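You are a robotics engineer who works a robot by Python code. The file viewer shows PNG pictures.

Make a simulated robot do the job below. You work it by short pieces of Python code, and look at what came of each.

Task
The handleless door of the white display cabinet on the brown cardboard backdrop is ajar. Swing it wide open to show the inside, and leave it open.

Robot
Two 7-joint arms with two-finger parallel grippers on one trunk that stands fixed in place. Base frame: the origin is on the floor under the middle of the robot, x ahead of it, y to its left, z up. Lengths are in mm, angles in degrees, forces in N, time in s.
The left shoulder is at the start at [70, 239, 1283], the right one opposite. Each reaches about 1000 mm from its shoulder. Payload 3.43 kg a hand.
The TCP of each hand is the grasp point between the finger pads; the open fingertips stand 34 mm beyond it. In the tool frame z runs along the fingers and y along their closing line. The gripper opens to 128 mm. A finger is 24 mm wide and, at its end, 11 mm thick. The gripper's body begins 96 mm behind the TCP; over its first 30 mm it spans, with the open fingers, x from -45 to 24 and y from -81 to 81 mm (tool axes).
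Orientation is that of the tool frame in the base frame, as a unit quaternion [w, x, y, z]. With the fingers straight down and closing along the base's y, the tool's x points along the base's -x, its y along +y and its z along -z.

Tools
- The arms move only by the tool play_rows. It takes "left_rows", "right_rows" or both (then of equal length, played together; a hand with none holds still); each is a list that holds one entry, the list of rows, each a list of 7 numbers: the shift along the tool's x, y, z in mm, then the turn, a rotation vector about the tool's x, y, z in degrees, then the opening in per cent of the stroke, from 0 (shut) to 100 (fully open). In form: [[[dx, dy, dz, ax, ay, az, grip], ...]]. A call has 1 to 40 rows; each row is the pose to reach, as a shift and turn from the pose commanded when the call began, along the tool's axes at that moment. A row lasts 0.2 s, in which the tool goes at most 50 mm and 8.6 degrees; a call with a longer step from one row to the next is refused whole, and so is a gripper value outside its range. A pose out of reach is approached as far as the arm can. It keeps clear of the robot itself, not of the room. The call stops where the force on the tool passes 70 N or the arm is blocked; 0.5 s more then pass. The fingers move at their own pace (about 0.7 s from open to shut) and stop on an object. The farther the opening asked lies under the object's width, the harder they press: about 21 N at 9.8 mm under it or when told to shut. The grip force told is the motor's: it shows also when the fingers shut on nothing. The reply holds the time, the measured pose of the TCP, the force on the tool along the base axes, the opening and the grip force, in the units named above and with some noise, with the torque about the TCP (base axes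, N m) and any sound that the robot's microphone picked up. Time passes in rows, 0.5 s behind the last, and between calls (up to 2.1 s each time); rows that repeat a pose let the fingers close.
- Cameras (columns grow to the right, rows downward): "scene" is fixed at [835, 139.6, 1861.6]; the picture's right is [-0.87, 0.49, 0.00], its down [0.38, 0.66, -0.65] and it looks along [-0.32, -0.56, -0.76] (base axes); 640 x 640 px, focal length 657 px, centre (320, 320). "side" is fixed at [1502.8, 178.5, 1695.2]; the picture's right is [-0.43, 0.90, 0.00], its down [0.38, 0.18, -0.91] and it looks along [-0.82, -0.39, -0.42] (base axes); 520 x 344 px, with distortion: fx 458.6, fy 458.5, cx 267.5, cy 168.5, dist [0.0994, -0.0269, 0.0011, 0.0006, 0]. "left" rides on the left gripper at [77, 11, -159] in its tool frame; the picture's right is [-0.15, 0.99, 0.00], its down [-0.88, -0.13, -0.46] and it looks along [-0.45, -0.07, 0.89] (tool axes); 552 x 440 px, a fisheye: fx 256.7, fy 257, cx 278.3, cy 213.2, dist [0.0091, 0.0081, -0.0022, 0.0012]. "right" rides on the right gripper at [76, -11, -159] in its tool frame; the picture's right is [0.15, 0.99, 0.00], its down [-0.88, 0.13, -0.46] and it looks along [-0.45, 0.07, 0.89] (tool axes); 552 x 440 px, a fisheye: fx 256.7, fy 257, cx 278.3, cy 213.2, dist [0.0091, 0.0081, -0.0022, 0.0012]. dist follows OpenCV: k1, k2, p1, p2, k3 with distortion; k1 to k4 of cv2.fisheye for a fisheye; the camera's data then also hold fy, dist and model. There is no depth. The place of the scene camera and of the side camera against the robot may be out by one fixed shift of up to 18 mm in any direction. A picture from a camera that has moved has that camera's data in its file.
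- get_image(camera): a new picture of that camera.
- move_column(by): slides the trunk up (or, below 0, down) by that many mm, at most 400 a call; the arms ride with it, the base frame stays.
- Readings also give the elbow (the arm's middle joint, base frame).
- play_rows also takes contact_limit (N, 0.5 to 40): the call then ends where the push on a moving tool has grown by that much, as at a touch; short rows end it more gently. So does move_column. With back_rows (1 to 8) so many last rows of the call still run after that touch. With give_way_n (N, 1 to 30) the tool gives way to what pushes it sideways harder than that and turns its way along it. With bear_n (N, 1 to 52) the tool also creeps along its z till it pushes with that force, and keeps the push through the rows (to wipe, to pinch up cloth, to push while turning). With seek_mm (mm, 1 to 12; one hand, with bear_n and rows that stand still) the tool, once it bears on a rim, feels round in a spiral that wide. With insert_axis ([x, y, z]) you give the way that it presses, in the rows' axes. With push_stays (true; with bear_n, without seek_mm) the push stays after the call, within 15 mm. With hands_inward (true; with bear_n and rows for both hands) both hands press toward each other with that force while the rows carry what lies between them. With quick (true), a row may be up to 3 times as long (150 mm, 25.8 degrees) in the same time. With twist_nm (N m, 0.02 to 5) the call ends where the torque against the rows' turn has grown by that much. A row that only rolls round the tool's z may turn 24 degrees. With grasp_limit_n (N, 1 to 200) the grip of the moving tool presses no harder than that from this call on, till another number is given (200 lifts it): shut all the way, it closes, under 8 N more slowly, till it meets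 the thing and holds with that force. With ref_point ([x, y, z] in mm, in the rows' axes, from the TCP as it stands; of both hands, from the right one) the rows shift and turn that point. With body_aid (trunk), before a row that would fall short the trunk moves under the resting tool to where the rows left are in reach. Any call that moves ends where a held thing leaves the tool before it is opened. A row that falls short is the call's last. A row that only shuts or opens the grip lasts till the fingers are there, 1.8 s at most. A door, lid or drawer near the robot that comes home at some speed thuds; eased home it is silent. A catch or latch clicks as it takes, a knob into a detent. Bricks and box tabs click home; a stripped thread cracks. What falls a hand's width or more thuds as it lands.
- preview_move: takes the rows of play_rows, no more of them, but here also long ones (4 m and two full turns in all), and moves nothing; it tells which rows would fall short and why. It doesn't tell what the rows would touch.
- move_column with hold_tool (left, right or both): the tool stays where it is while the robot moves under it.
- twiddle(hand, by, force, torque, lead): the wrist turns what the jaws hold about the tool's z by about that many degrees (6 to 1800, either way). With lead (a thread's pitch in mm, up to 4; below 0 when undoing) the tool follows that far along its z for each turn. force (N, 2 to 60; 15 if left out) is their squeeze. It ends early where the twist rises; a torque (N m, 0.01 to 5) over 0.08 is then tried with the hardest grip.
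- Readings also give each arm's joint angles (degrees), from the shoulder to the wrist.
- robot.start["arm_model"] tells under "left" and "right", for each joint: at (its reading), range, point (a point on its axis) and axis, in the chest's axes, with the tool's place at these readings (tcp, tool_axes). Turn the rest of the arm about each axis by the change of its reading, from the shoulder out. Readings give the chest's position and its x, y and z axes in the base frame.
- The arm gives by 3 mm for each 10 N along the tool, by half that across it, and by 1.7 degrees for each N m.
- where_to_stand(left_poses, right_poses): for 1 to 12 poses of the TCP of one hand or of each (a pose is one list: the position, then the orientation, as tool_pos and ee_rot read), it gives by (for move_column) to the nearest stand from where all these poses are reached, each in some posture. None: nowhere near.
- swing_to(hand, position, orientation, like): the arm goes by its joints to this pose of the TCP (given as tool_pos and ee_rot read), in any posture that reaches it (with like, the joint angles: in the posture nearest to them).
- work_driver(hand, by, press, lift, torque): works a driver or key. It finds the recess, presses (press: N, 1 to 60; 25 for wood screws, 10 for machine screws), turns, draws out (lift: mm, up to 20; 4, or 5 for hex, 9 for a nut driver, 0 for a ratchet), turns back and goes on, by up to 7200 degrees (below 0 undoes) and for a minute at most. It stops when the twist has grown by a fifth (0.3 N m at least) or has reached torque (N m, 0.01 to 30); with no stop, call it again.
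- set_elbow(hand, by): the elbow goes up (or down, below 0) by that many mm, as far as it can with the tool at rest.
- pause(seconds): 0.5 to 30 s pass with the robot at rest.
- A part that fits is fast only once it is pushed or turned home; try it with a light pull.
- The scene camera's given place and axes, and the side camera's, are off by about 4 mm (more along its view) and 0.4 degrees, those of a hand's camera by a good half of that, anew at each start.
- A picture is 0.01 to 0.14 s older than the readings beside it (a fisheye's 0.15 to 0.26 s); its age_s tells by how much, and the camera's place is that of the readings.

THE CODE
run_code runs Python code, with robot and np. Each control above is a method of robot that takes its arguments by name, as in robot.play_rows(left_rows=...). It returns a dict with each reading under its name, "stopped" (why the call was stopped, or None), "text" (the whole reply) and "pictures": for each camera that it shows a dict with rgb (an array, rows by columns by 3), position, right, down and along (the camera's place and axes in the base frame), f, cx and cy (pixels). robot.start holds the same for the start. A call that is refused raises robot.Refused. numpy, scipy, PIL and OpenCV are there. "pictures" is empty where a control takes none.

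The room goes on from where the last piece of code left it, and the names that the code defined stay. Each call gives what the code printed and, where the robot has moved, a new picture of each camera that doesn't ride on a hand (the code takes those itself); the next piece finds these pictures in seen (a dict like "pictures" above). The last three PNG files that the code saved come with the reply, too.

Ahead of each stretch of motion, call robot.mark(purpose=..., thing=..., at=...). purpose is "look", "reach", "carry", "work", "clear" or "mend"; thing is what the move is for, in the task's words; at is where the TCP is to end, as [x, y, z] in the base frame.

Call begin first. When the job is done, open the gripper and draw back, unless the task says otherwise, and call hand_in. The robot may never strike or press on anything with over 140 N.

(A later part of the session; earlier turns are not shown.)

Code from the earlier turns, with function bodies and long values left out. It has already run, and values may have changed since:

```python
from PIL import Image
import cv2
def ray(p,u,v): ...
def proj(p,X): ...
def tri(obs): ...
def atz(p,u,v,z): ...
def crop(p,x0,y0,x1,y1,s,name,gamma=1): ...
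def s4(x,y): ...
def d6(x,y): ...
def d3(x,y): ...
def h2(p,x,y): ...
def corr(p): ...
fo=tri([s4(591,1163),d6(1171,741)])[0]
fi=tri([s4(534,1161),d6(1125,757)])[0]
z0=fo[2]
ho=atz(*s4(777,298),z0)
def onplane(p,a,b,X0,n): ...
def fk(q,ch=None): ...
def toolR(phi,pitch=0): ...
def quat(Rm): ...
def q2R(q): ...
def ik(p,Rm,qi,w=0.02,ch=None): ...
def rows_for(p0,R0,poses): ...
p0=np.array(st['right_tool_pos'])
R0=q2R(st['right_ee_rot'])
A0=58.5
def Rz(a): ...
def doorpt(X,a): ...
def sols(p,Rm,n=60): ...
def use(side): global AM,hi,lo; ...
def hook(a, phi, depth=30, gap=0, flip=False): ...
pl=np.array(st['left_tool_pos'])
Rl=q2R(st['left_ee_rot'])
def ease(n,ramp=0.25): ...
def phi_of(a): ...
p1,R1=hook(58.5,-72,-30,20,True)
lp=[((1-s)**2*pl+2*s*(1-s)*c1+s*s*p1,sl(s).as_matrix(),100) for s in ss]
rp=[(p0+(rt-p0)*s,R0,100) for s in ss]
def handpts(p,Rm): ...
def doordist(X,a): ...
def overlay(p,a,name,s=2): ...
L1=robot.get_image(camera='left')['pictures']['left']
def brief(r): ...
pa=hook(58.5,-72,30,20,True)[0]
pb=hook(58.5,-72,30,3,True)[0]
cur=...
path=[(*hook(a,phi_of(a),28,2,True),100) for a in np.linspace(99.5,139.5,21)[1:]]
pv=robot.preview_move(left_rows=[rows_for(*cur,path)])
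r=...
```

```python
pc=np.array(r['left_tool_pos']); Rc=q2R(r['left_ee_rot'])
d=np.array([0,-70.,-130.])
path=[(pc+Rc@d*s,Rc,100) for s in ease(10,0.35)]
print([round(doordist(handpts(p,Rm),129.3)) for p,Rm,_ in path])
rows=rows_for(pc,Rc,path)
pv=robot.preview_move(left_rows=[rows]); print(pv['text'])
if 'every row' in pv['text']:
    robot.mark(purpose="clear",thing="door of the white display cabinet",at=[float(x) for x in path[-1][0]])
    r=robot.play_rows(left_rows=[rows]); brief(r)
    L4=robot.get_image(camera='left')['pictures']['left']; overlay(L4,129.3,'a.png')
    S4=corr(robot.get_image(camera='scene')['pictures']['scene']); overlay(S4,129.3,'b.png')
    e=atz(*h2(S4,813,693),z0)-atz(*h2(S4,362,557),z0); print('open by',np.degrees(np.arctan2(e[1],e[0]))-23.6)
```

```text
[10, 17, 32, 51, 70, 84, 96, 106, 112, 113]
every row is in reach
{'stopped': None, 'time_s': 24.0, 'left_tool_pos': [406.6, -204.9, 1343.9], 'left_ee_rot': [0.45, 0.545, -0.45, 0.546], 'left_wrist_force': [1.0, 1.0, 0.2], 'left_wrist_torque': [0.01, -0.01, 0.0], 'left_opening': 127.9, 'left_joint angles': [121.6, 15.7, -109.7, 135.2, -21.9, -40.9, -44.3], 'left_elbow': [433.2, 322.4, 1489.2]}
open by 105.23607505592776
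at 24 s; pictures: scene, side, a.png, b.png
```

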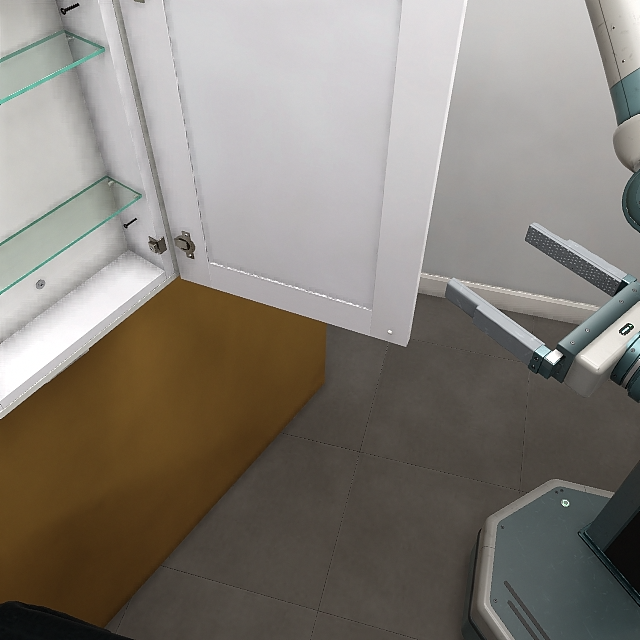

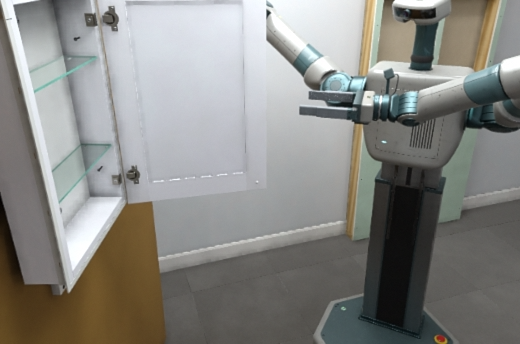

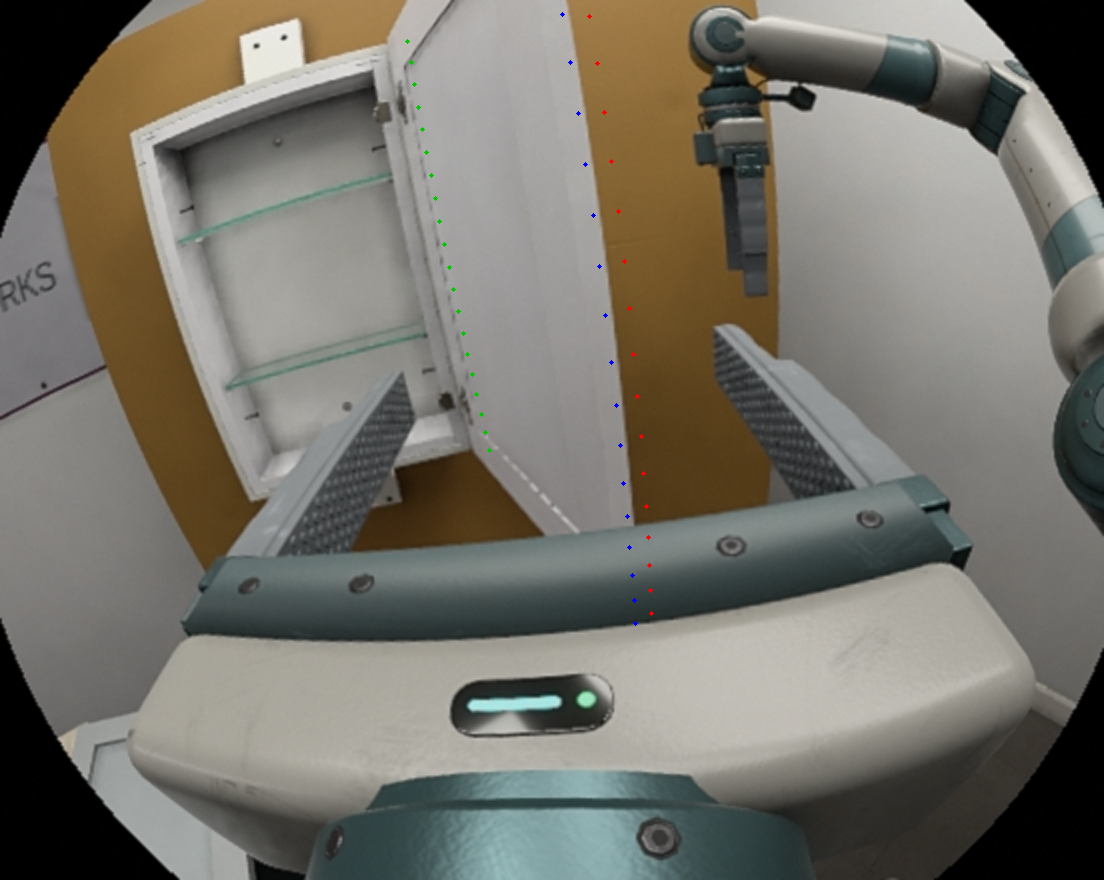

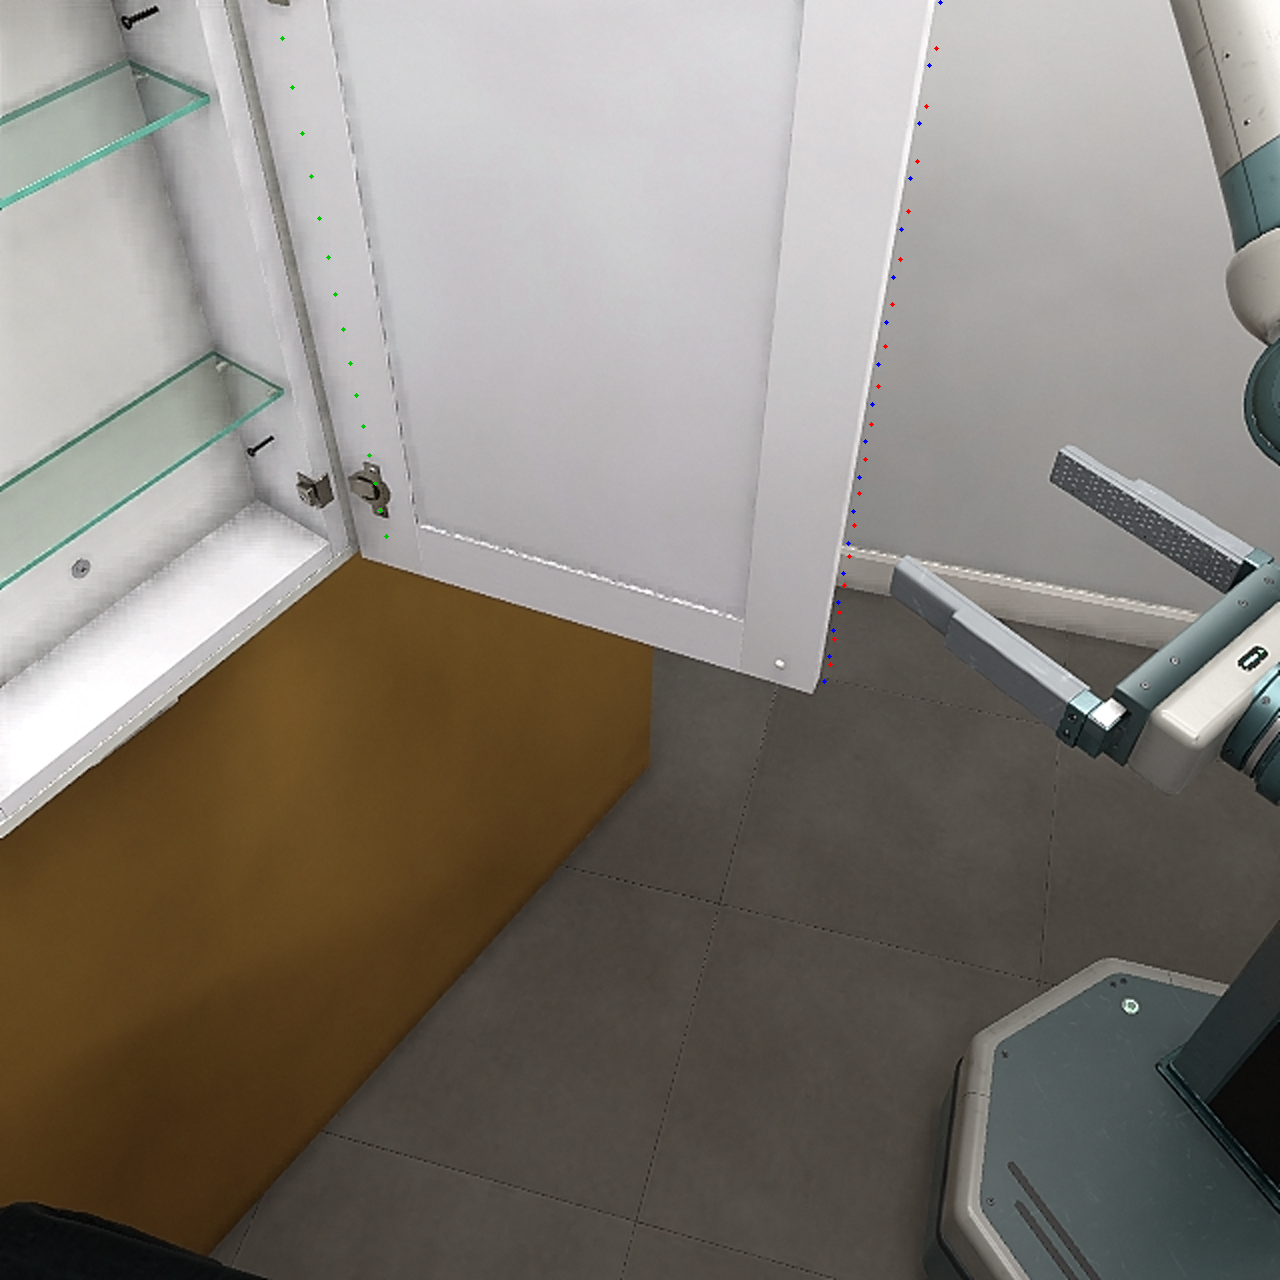

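Request:
hand_in()

```text
Handed in.
```

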